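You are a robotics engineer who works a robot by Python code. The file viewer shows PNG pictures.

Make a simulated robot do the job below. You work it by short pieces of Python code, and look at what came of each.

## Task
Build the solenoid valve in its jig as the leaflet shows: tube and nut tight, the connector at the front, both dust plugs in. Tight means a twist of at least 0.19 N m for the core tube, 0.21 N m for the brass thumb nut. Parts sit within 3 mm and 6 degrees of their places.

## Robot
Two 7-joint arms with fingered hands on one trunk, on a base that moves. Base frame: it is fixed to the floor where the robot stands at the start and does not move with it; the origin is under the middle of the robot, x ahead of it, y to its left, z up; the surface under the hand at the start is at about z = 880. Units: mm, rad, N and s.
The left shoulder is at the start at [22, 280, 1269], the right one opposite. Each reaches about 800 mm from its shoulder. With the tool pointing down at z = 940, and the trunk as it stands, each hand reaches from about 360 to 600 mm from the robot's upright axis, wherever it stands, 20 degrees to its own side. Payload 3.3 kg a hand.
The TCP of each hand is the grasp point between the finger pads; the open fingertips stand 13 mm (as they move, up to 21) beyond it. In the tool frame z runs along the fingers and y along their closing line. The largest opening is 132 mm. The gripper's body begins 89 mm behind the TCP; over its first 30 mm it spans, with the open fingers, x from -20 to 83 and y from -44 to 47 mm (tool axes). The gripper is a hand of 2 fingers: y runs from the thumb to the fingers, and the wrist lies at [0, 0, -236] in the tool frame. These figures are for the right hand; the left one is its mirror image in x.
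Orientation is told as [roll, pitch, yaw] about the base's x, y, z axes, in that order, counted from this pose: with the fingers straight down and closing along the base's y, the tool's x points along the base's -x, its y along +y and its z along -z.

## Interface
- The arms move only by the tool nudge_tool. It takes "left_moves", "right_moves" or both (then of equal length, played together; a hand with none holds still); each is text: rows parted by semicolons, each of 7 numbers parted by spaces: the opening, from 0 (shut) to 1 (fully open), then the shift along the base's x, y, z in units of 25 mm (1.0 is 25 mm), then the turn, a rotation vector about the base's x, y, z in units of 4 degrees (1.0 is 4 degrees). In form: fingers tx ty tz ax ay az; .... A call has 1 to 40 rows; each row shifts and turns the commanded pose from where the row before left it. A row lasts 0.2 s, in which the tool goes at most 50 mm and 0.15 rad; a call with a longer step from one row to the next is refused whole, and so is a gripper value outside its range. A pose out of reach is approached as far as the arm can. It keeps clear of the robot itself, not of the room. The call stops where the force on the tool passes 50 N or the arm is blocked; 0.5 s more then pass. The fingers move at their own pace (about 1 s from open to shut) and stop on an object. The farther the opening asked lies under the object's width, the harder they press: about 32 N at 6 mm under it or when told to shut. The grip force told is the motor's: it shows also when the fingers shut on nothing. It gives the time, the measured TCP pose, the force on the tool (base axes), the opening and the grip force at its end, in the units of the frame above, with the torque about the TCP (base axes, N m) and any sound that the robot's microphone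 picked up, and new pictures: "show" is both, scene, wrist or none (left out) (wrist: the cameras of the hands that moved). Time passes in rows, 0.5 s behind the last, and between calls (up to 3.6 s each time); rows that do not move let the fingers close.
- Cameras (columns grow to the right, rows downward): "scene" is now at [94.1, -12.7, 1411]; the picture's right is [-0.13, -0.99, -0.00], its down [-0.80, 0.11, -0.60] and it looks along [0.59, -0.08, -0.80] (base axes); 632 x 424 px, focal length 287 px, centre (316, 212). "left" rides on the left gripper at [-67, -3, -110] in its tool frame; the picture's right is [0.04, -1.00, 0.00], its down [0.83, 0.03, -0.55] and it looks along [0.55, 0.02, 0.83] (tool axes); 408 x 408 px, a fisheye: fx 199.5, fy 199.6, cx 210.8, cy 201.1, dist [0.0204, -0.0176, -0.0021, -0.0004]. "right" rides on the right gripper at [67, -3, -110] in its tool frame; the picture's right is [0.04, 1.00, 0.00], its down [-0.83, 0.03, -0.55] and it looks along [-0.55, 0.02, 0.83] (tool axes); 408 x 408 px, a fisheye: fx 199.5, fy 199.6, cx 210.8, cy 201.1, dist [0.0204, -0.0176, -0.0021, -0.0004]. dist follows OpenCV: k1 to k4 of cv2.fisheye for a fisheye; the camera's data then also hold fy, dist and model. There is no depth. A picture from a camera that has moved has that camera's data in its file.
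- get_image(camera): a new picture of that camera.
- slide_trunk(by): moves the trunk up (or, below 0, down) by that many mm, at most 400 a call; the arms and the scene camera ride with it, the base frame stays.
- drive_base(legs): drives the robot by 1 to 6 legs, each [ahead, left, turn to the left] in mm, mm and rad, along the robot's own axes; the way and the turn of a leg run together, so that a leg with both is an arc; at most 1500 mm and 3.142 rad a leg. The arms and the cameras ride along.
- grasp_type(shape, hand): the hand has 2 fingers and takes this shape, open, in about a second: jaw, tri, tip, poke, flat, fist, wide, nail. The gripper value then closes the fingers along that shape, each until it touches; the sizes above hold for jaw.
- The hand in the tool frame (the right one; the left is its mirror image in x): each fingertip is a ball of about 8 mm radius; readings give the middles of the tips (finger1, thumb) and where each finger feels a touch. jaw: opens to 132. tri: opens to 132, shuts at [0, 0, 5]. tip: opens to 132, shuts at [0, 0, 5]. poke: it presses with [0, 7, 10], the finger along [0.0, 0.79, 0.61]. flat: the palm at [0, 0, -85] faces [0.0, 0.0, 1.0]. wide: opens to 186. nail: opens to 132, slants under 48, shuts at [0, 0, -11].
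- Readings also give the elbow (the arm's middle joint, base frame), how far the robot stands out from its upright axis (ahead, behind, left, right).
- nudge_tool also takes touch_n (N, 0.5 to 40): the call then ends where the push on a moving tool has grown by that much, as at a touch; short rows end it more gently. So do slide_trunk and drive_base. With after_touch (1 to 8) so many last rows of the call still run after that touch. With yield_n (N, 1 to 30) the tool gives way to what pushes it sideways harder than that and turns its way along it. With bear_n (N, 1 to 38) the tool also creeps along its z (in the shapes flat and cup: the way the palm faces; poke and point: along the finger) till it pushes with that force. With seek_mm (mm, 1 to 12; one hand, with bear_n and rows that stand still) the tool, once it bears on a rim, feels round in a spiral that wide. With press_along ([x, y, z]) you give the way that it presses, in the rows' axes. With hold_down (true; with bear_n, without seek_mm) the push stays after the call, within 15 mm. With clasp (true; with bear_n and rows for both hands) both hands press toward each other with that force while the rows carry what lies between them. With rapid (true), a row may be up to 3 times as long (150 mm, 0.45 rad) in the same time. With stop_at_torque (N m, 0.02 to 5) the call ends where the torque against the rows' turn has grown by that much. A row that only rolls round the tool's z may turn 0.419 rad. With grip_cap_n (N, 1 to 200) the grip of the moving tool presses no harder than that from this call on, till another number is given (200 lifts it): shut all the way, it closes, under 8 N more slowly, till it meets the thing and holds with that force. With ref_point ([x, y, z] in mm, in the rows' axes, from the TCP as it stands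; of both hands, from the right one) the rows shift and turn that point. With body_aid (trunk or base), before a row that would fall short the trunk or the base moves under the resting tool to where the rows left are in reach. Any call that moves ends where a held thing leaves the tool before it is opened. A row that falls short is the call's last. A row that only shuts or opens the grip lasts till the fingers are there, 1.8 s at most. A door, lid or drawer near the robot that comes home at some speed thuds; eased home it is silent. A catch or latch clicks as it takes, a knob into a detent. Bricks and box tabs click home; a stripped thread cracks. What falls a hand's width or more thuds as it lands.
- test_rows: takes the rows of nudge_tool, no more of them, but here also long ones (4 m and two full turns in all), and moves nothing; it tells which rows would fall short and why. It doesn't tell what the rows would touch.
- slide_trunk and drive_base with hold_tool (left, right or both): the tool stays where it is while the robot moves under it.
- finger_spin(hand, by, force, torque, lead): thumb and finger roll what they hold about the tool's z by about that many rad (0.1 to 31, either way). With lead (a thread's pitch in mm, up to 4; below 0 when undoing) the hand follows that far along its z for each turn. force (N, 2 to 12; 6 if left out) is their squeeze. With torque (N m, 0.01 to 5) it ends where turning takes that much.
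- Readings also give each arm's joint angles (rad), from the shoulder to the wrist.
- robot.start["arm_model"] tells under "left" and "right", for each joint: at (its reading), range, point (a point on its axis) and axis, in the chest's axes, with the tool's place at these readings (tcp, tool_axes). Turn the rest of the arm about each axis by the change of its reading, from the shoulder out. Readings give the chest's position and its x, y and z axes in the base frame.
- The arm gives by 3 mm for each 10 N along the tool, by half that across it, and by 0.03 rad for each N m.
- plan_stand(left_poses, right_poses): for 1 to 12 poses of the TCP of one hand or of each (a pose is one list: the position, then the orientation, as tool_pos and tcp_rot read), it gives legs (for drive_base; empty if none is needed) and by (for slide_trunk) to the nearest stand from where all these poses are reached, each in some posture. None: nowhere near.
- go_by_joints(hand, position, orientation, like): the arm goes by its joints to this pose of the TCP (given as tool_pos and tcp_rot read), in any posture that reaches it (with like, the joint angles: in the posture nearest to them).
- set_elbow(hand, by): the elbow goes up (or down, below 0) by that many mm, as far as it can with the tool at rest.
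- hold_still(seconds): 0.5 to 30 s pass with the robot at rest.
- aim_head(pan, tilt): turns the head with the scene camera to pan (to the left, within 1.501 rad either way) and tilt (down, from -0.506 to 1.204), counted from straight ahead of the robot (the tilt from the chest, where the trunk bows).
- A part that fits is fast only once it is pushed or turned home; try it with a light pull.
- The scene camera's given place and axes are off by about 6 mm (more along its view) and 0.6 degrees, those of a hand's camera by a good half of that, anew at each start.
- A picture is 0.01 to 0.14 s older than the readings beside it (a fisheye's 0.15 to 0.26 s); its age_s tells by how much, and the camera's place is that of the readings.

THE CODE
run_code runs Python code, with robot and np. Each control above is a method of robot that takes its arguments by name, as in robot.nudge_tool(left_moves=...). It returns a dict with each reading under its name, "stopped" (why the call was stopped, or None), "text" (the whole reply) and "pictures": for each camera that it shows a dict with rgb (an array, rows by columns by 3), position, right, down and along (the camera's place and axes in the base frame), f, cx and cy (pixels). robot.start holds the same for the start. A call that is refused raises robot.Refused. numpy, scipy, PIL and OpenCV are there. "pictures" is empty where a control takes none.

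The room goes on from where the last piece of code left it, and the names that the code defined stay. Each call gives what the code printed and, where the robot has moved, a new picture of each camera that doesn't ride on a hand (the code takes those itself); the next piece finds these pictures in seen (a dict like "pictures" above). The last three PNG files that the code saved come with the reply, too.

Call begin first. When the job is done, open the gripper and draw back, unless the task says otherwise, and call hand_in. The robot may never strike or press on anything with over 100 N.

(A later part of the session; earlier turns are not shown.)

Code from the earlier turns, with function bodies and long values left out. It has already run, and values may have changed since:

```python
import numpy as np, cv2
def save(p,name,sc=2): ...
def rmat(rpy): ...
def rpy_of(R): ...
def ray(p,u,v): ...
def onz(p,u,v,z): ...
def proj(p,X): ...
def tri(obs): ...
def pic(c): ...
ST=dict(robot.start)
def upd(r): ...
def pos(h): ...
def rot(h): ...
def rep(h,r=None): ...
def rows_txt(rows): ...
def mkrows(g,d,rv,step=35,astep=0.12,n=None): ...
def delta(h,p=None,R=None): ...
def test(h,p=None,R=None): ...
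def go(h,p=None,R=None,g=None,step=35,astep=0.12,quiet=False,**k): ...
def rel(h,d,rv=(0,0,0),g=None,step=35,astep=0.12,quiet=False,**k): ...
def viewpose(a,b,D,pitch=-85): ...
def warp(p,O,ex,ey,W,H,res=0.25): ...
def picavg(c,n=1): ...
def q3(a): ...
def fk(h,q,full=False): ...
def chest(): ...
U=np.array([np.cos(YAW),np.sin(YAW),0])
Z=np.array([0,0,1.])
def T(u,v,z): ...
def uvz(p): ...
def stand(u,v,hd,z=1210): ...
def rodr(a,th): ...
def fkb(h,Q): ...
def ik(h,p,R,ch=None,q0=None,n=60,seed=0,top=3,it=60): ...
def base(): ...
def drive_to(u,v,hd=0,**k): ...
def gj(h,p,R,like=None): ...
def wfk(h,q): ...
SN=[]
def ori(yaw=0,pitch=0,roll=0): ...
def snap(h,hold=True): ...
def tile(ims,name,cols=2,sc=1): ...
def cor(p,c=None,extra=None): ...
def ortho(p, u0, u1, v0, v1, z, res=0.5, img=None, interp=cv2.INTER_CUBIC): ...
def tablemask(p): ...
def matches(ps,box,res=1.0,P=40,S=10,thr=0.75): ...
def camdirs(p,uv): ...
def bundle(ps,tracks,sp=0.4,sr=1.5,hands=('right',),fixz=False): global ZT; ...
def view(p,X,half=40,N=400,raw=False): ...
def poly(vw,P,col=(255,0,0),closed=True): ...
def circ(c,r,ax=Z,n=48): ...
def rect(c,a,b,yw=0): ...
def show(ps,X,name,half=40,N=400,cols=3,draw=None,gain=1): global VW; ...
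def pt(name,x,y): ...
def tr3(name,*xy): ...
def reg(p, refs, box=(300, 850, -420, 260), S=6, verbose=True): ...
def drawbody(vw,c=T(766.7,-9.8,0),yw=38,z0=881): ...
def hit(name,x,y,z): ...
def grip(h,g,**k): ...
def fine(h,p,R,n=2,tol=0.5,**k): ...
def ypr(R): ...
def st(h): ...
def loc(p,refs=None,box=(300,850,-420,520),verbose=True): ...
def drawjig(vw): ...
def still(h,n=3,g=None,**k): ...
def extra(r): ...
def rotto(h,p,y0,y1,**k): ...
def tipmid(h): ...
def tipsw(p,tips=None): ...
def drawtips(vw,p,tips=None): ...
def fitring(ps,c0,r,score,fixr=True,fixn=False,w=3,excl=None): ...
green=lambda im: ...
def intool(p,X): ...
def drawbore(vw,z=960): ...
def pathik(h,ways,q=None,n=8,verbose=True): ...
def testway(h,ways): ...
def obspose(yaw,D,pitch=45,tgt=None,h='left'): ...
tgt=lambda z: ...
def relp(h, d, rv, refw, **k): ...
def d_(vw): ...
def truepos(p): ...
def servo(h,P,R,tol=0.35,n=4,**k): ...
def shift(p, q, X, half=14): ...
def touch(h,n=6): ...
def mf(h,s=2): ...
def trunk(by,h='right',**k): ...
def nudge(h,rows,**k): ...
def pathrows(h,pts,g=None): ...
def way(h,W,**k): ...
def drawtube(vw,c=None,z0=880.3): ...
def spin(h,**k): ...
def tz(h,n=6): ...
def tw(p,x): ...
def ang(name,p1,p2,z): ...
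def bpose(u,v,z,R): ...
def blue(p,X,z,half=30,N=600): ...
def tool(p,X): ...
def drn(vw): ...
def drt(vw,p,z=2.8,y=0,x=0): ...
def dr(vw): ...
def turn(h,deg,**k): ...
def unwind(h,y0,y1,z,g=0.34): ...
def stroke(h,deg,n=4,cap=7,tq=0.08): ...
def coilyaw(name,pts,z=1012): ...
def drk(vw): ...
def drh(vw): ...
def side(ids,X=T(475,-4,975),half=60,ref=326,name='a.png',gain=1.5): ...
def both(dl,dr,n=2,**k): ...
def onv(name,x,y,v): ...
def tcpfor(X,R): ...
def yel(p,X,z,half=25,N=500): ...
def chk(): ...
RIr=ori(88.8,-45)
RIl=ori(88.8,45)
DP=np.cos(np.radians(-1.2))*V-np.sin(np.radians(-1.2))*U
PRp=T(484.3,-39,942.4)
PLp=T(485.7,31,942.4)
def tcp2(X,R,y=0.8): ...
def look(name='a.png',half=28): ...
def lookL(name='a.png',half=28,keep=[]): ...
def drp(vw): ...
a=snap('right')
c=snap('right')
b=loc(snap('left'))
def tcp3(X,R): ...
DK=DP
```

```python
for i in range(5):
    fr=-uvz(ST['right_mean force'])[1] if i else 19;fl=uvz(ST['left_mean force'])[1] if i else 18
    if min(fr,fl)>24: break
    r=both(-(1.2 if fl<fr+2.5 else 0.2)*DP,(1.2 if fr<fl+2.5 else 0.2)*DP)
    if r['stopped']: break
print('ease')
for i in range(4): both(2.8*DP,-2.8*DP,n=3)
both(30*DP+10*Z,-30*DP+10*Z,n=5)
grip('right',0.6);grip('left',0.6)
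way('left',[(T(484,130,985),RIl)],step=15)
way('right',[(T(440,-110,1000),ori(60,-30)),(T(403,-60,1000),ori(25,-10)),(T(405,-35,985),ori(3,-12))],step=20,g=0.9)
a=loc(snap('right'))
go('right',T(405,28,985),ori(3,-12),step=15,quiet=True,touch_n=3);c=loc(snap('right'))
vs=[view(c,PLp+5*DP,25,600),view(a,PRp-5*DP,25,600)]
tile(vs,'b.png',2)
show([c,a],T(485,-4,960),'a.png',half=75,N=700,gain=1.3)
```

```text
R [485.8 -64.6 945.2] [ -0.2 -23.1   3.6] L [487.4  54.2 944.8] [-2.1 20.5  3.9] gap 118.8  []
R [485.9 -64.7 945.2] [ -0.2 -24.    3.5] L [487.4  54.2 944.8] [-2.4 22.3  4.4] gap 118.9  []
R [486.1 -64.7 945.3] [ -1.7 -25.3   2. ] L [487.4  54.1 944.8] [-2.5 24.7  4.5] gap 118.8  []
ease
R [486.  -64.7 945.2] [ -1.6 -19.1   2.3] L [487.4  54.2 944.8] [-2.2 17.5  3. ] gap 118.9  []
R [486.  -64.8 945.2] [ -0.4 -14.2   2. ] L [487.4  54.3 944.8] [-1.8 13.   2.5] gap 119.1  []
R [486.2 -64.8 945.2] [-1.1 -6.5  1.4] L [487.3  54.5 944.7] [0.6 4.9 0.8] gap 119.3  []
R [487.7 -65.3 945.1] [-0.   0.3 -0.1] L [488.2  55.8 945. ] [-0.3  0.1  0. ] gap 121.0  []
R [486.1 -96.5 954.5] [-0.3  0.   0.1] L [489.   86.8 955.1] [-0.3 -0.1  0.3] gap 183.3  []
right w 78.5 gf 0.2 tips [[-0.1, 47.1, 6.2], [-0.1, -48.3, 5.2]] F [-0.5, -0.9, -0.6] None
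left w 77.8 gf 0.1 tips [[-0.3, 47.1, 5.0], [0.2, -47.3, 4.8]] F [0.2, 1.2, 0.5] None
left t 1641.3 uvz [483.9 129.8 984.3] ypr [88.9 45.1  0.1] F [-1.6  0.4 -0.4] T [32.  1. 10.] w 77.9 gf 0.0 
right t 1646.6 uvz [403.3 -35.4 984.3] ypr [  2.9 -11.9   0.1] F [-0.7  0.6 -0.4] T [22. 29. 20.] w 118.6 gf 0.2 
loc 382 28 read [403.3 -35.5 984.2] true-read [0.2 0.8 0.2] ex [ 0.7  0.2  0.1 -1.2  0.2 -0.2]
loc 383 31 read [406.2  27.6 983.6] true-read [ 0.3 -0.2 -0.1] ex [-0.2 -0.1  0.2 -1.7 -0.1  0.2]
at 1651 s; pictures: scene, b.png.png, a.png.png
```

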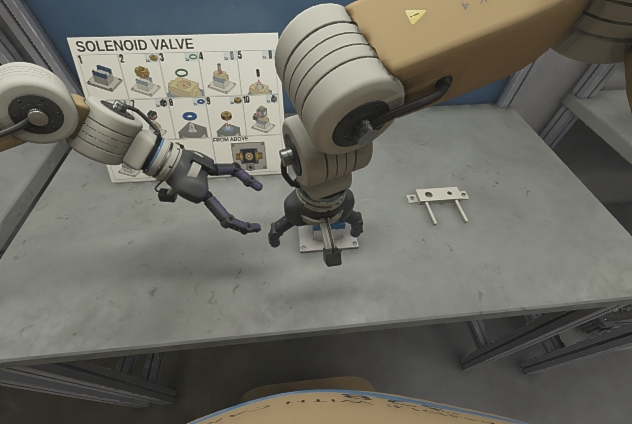

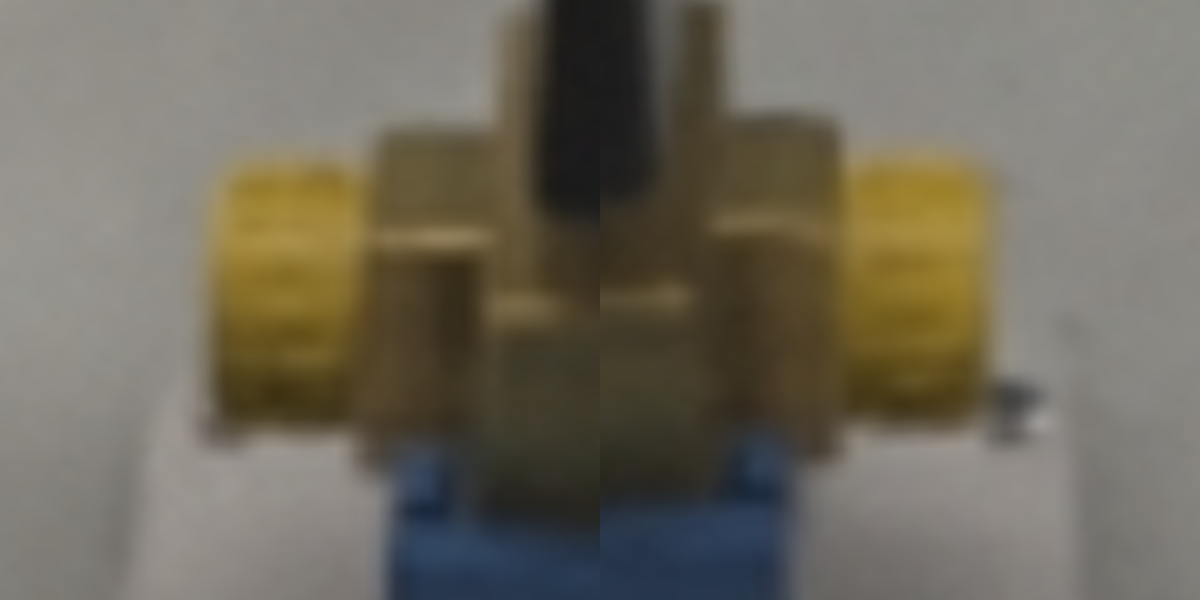

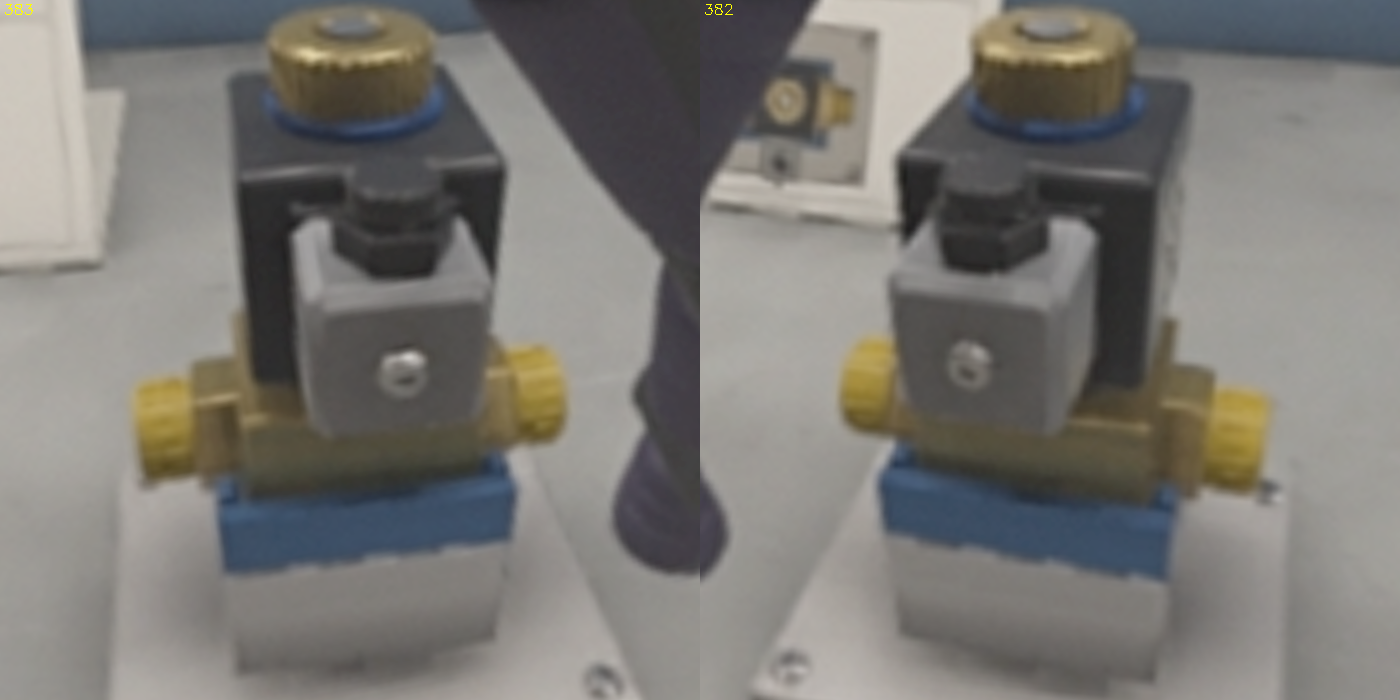

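```python
way('right',[(T(405,0,1080),ori(0,0)),(T(535,-4,1075),ori(0,0))],step=25,g=0.9)
a=loc(snap('right'))
show([a],T(478,-4.5,990),'a.png',half=70,N=900,gain=1.3)
p_,R_=obspose(90,120,44,T(470,-4.5,975));go('left',p_,R_,quiet=True);b=loc(snap('left'))
show([b],T(470,-4.5,975),'c.png',half=70,N=800,gain=1.4)
vw=view(a,T(700,130,935),110,800);tile([vw],'b.png',1)
```

```text
right t 1654.4 uvz [ 519.5   -3.7 1076.7] ypr [ 0.  -0.2 -0.2] F [0.7 0.5 0.4] T [22. 29.  0.] w 118.6 gf 0.1 
loc 384 69 read [ 519.7   -3.7 1076.8] true-read [0.1 0.1 0.4] ex [ 0.   0.1 -0.3 -1.7  0.6  0.3]
loc 385 27 read [470.5 114.  975.2] true-read [-1.1  0.5  0.3] ex [-0.9  0.2 -0.6 -0.  -1.1  1.9]
at 1657 s; pictures: scene, a.png.png, c.png.png, b.png.png
```

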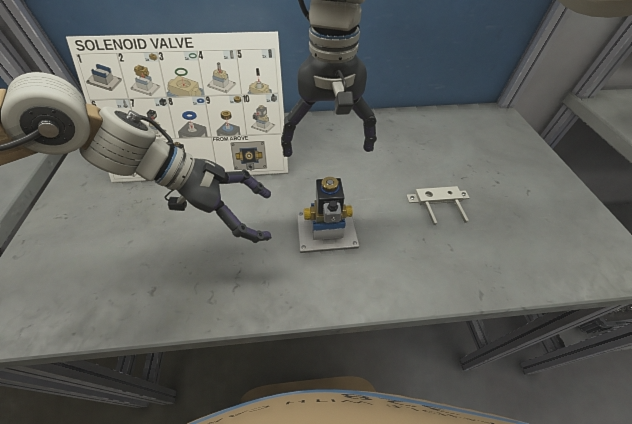

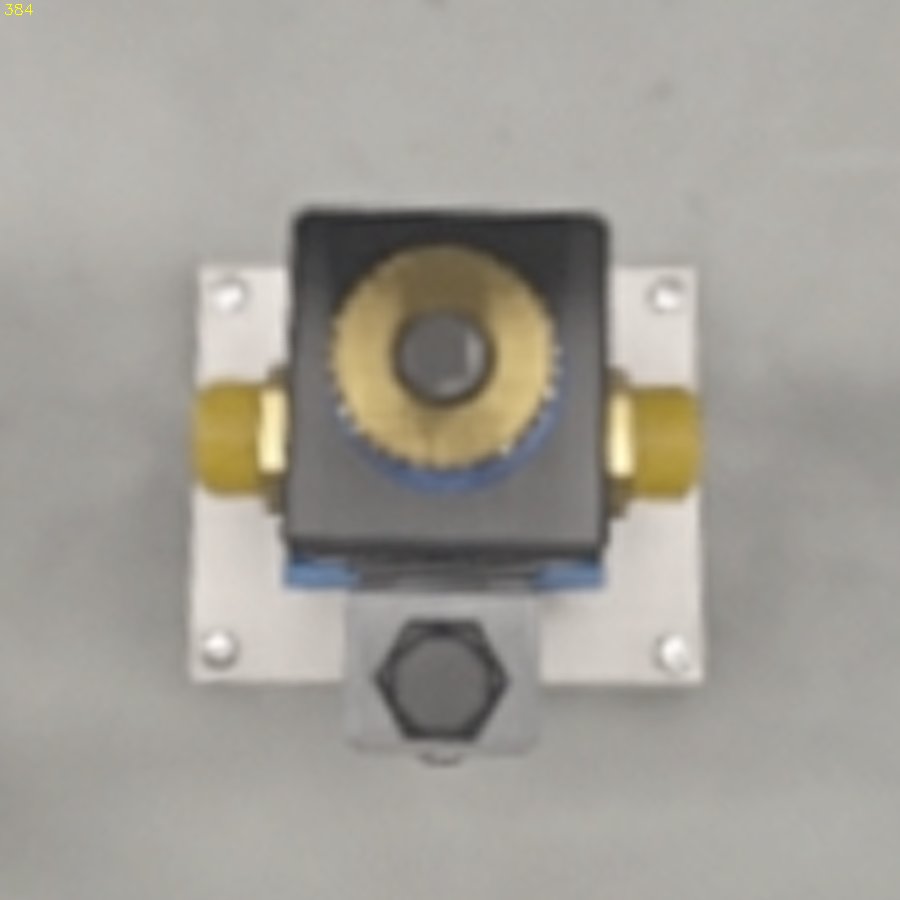

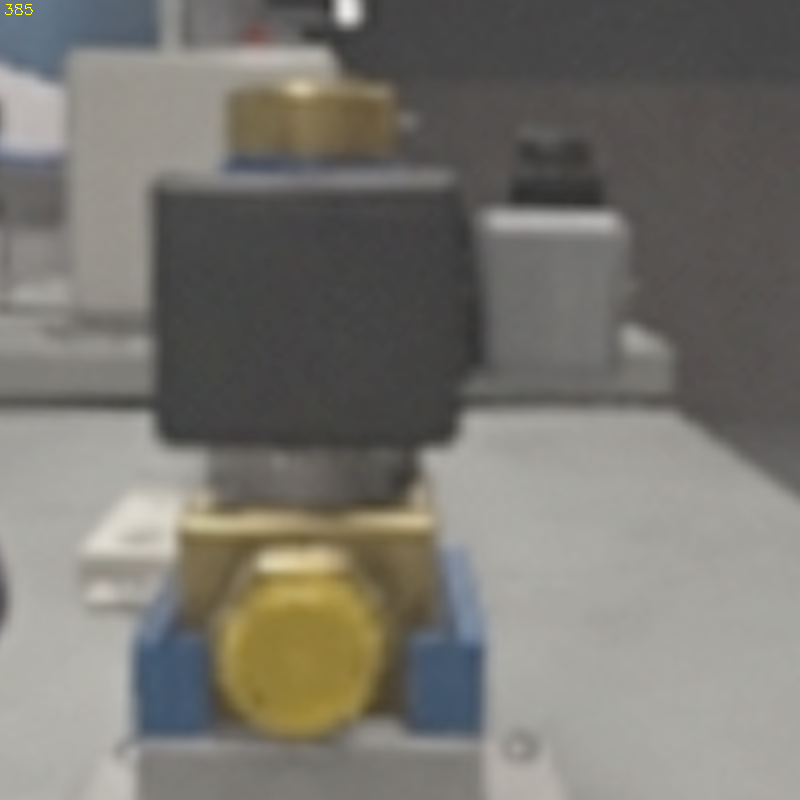

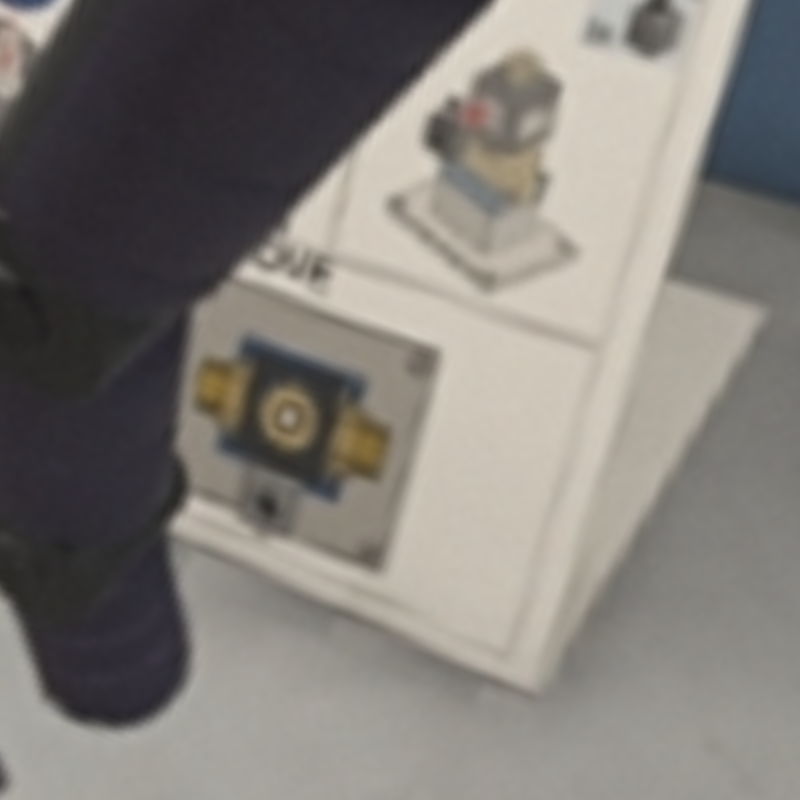

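```python
coilyaw('a.png',[(294,210),(283,545),(607,551),(608,214)])
way('right',[(T(490,-120,1100),ori(20,0)),(T(420,-260,1100),ori(45,0))],step=25,g=1.0)
way('left',[(T(450,200,1050),ori(90,35)),(T(420,300,1100),ori(90,15))],step=25,g=1.0)
upd(robot.hold_still(seconds=3))
s=robot.get_image(camera='scene')['pictures']['scene'];im=s['rgb'];c=proj(s,T(485,-4,960))
x0,y0=int(c[0]),int(c[1]);save(cv2.resize(im[y0-55:y0+55,x0-70:x0+70],None,fx=6,fy=6,interpolation=cv2.INTER_CUBIC),'b.png')
```

```text
[[-1.0, 47.3], [-1.1, 44.4], [-1.0, 47.6]] [485.6  -4.2]
right t 1660.7 uvz [ 419.1 -261.5 1098.4] ypr [44.9 -0.5 -0.1] F [ 0.8 -0.1  0.3] T [-10.  28. -20.] w 130.0 gf 0.0 
left t 1664.3 uvz [ 420.6  303.2 1100.2] ypr [90.4 15.2  0.2] F [-0.3  0.1  0.1] T [-13.   6. -30.] w 129.8 gf 0.0
at 1667 s; pictures: scene, b.png.png
```

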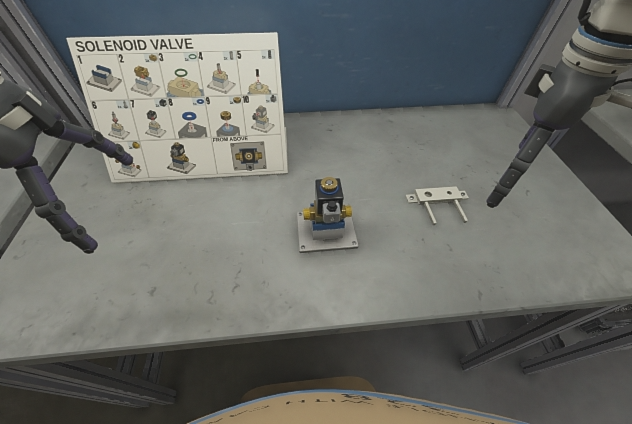

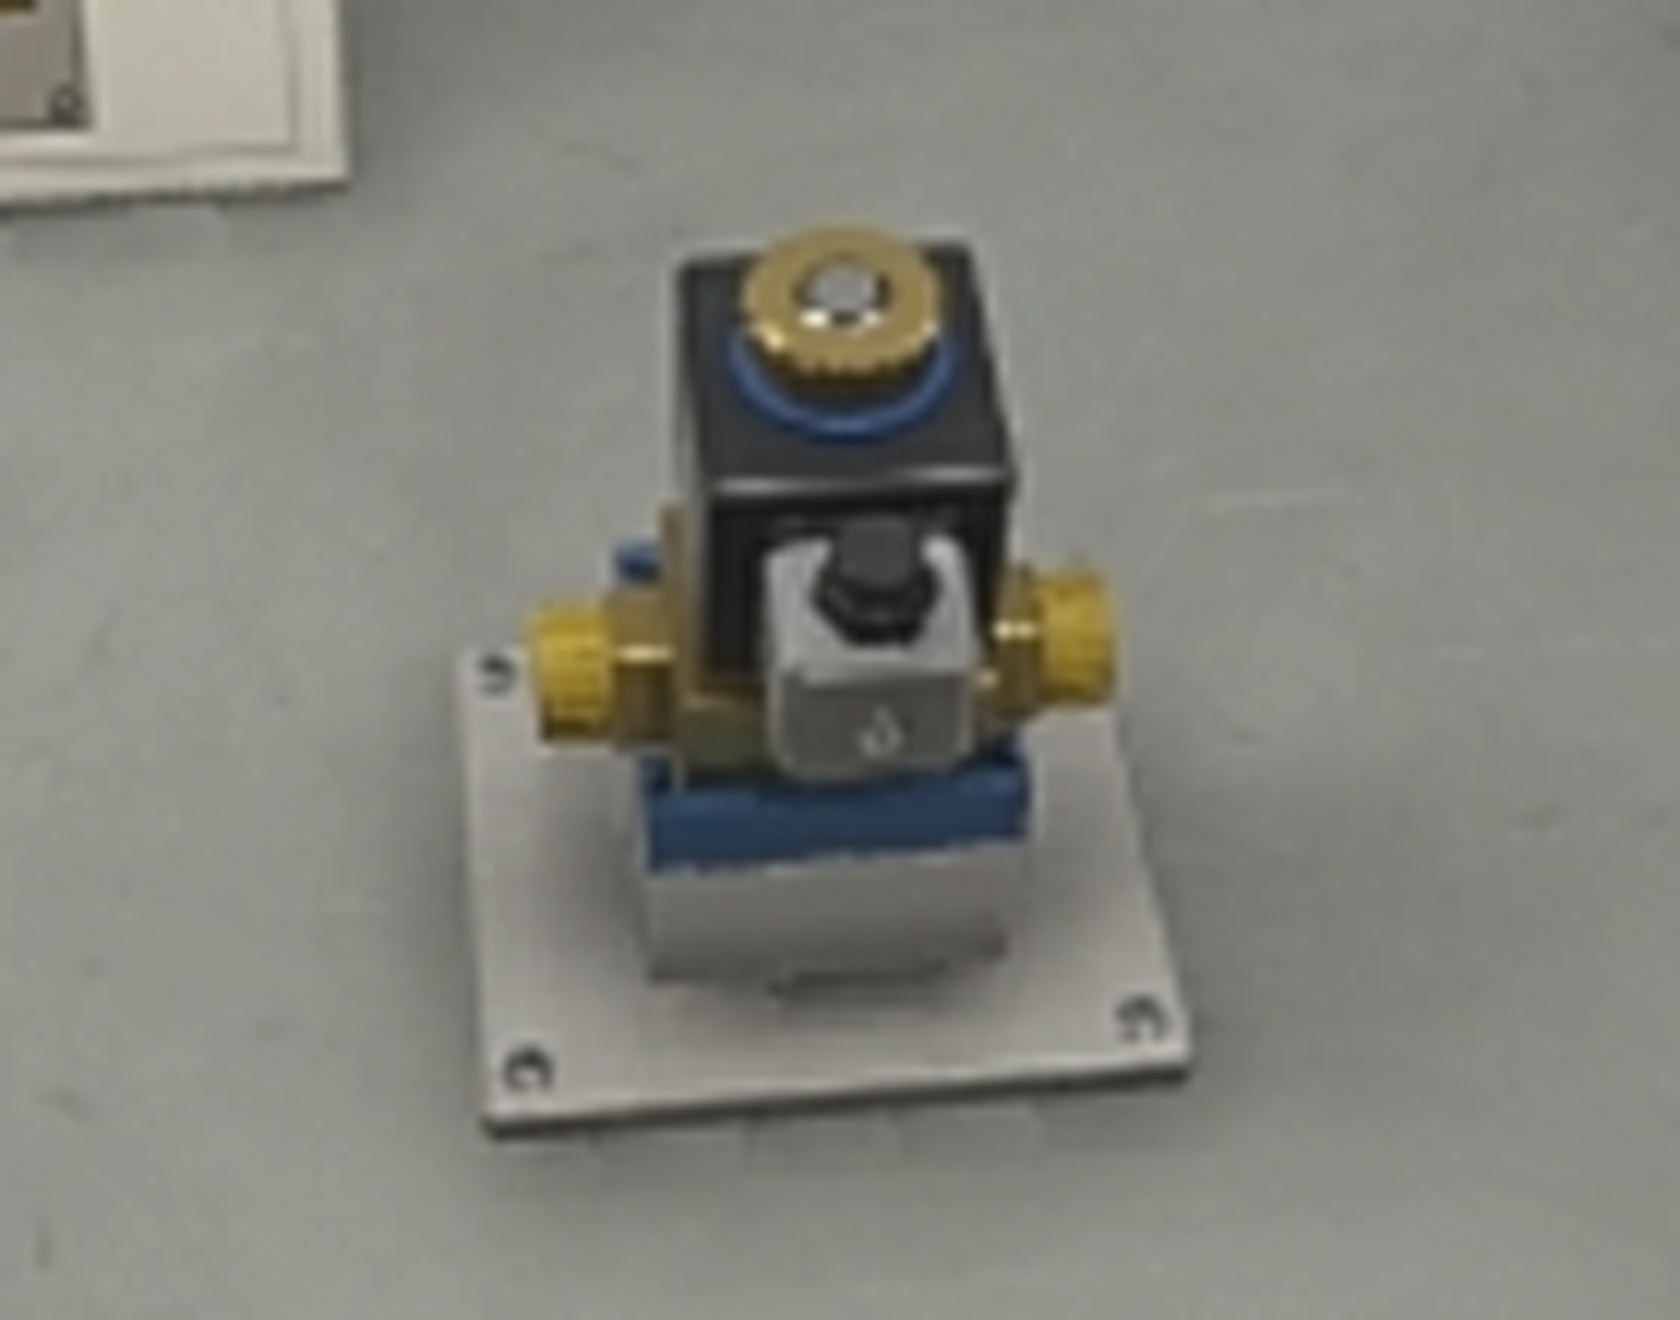

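Request:
hand_in()

```text
Handed in.
```

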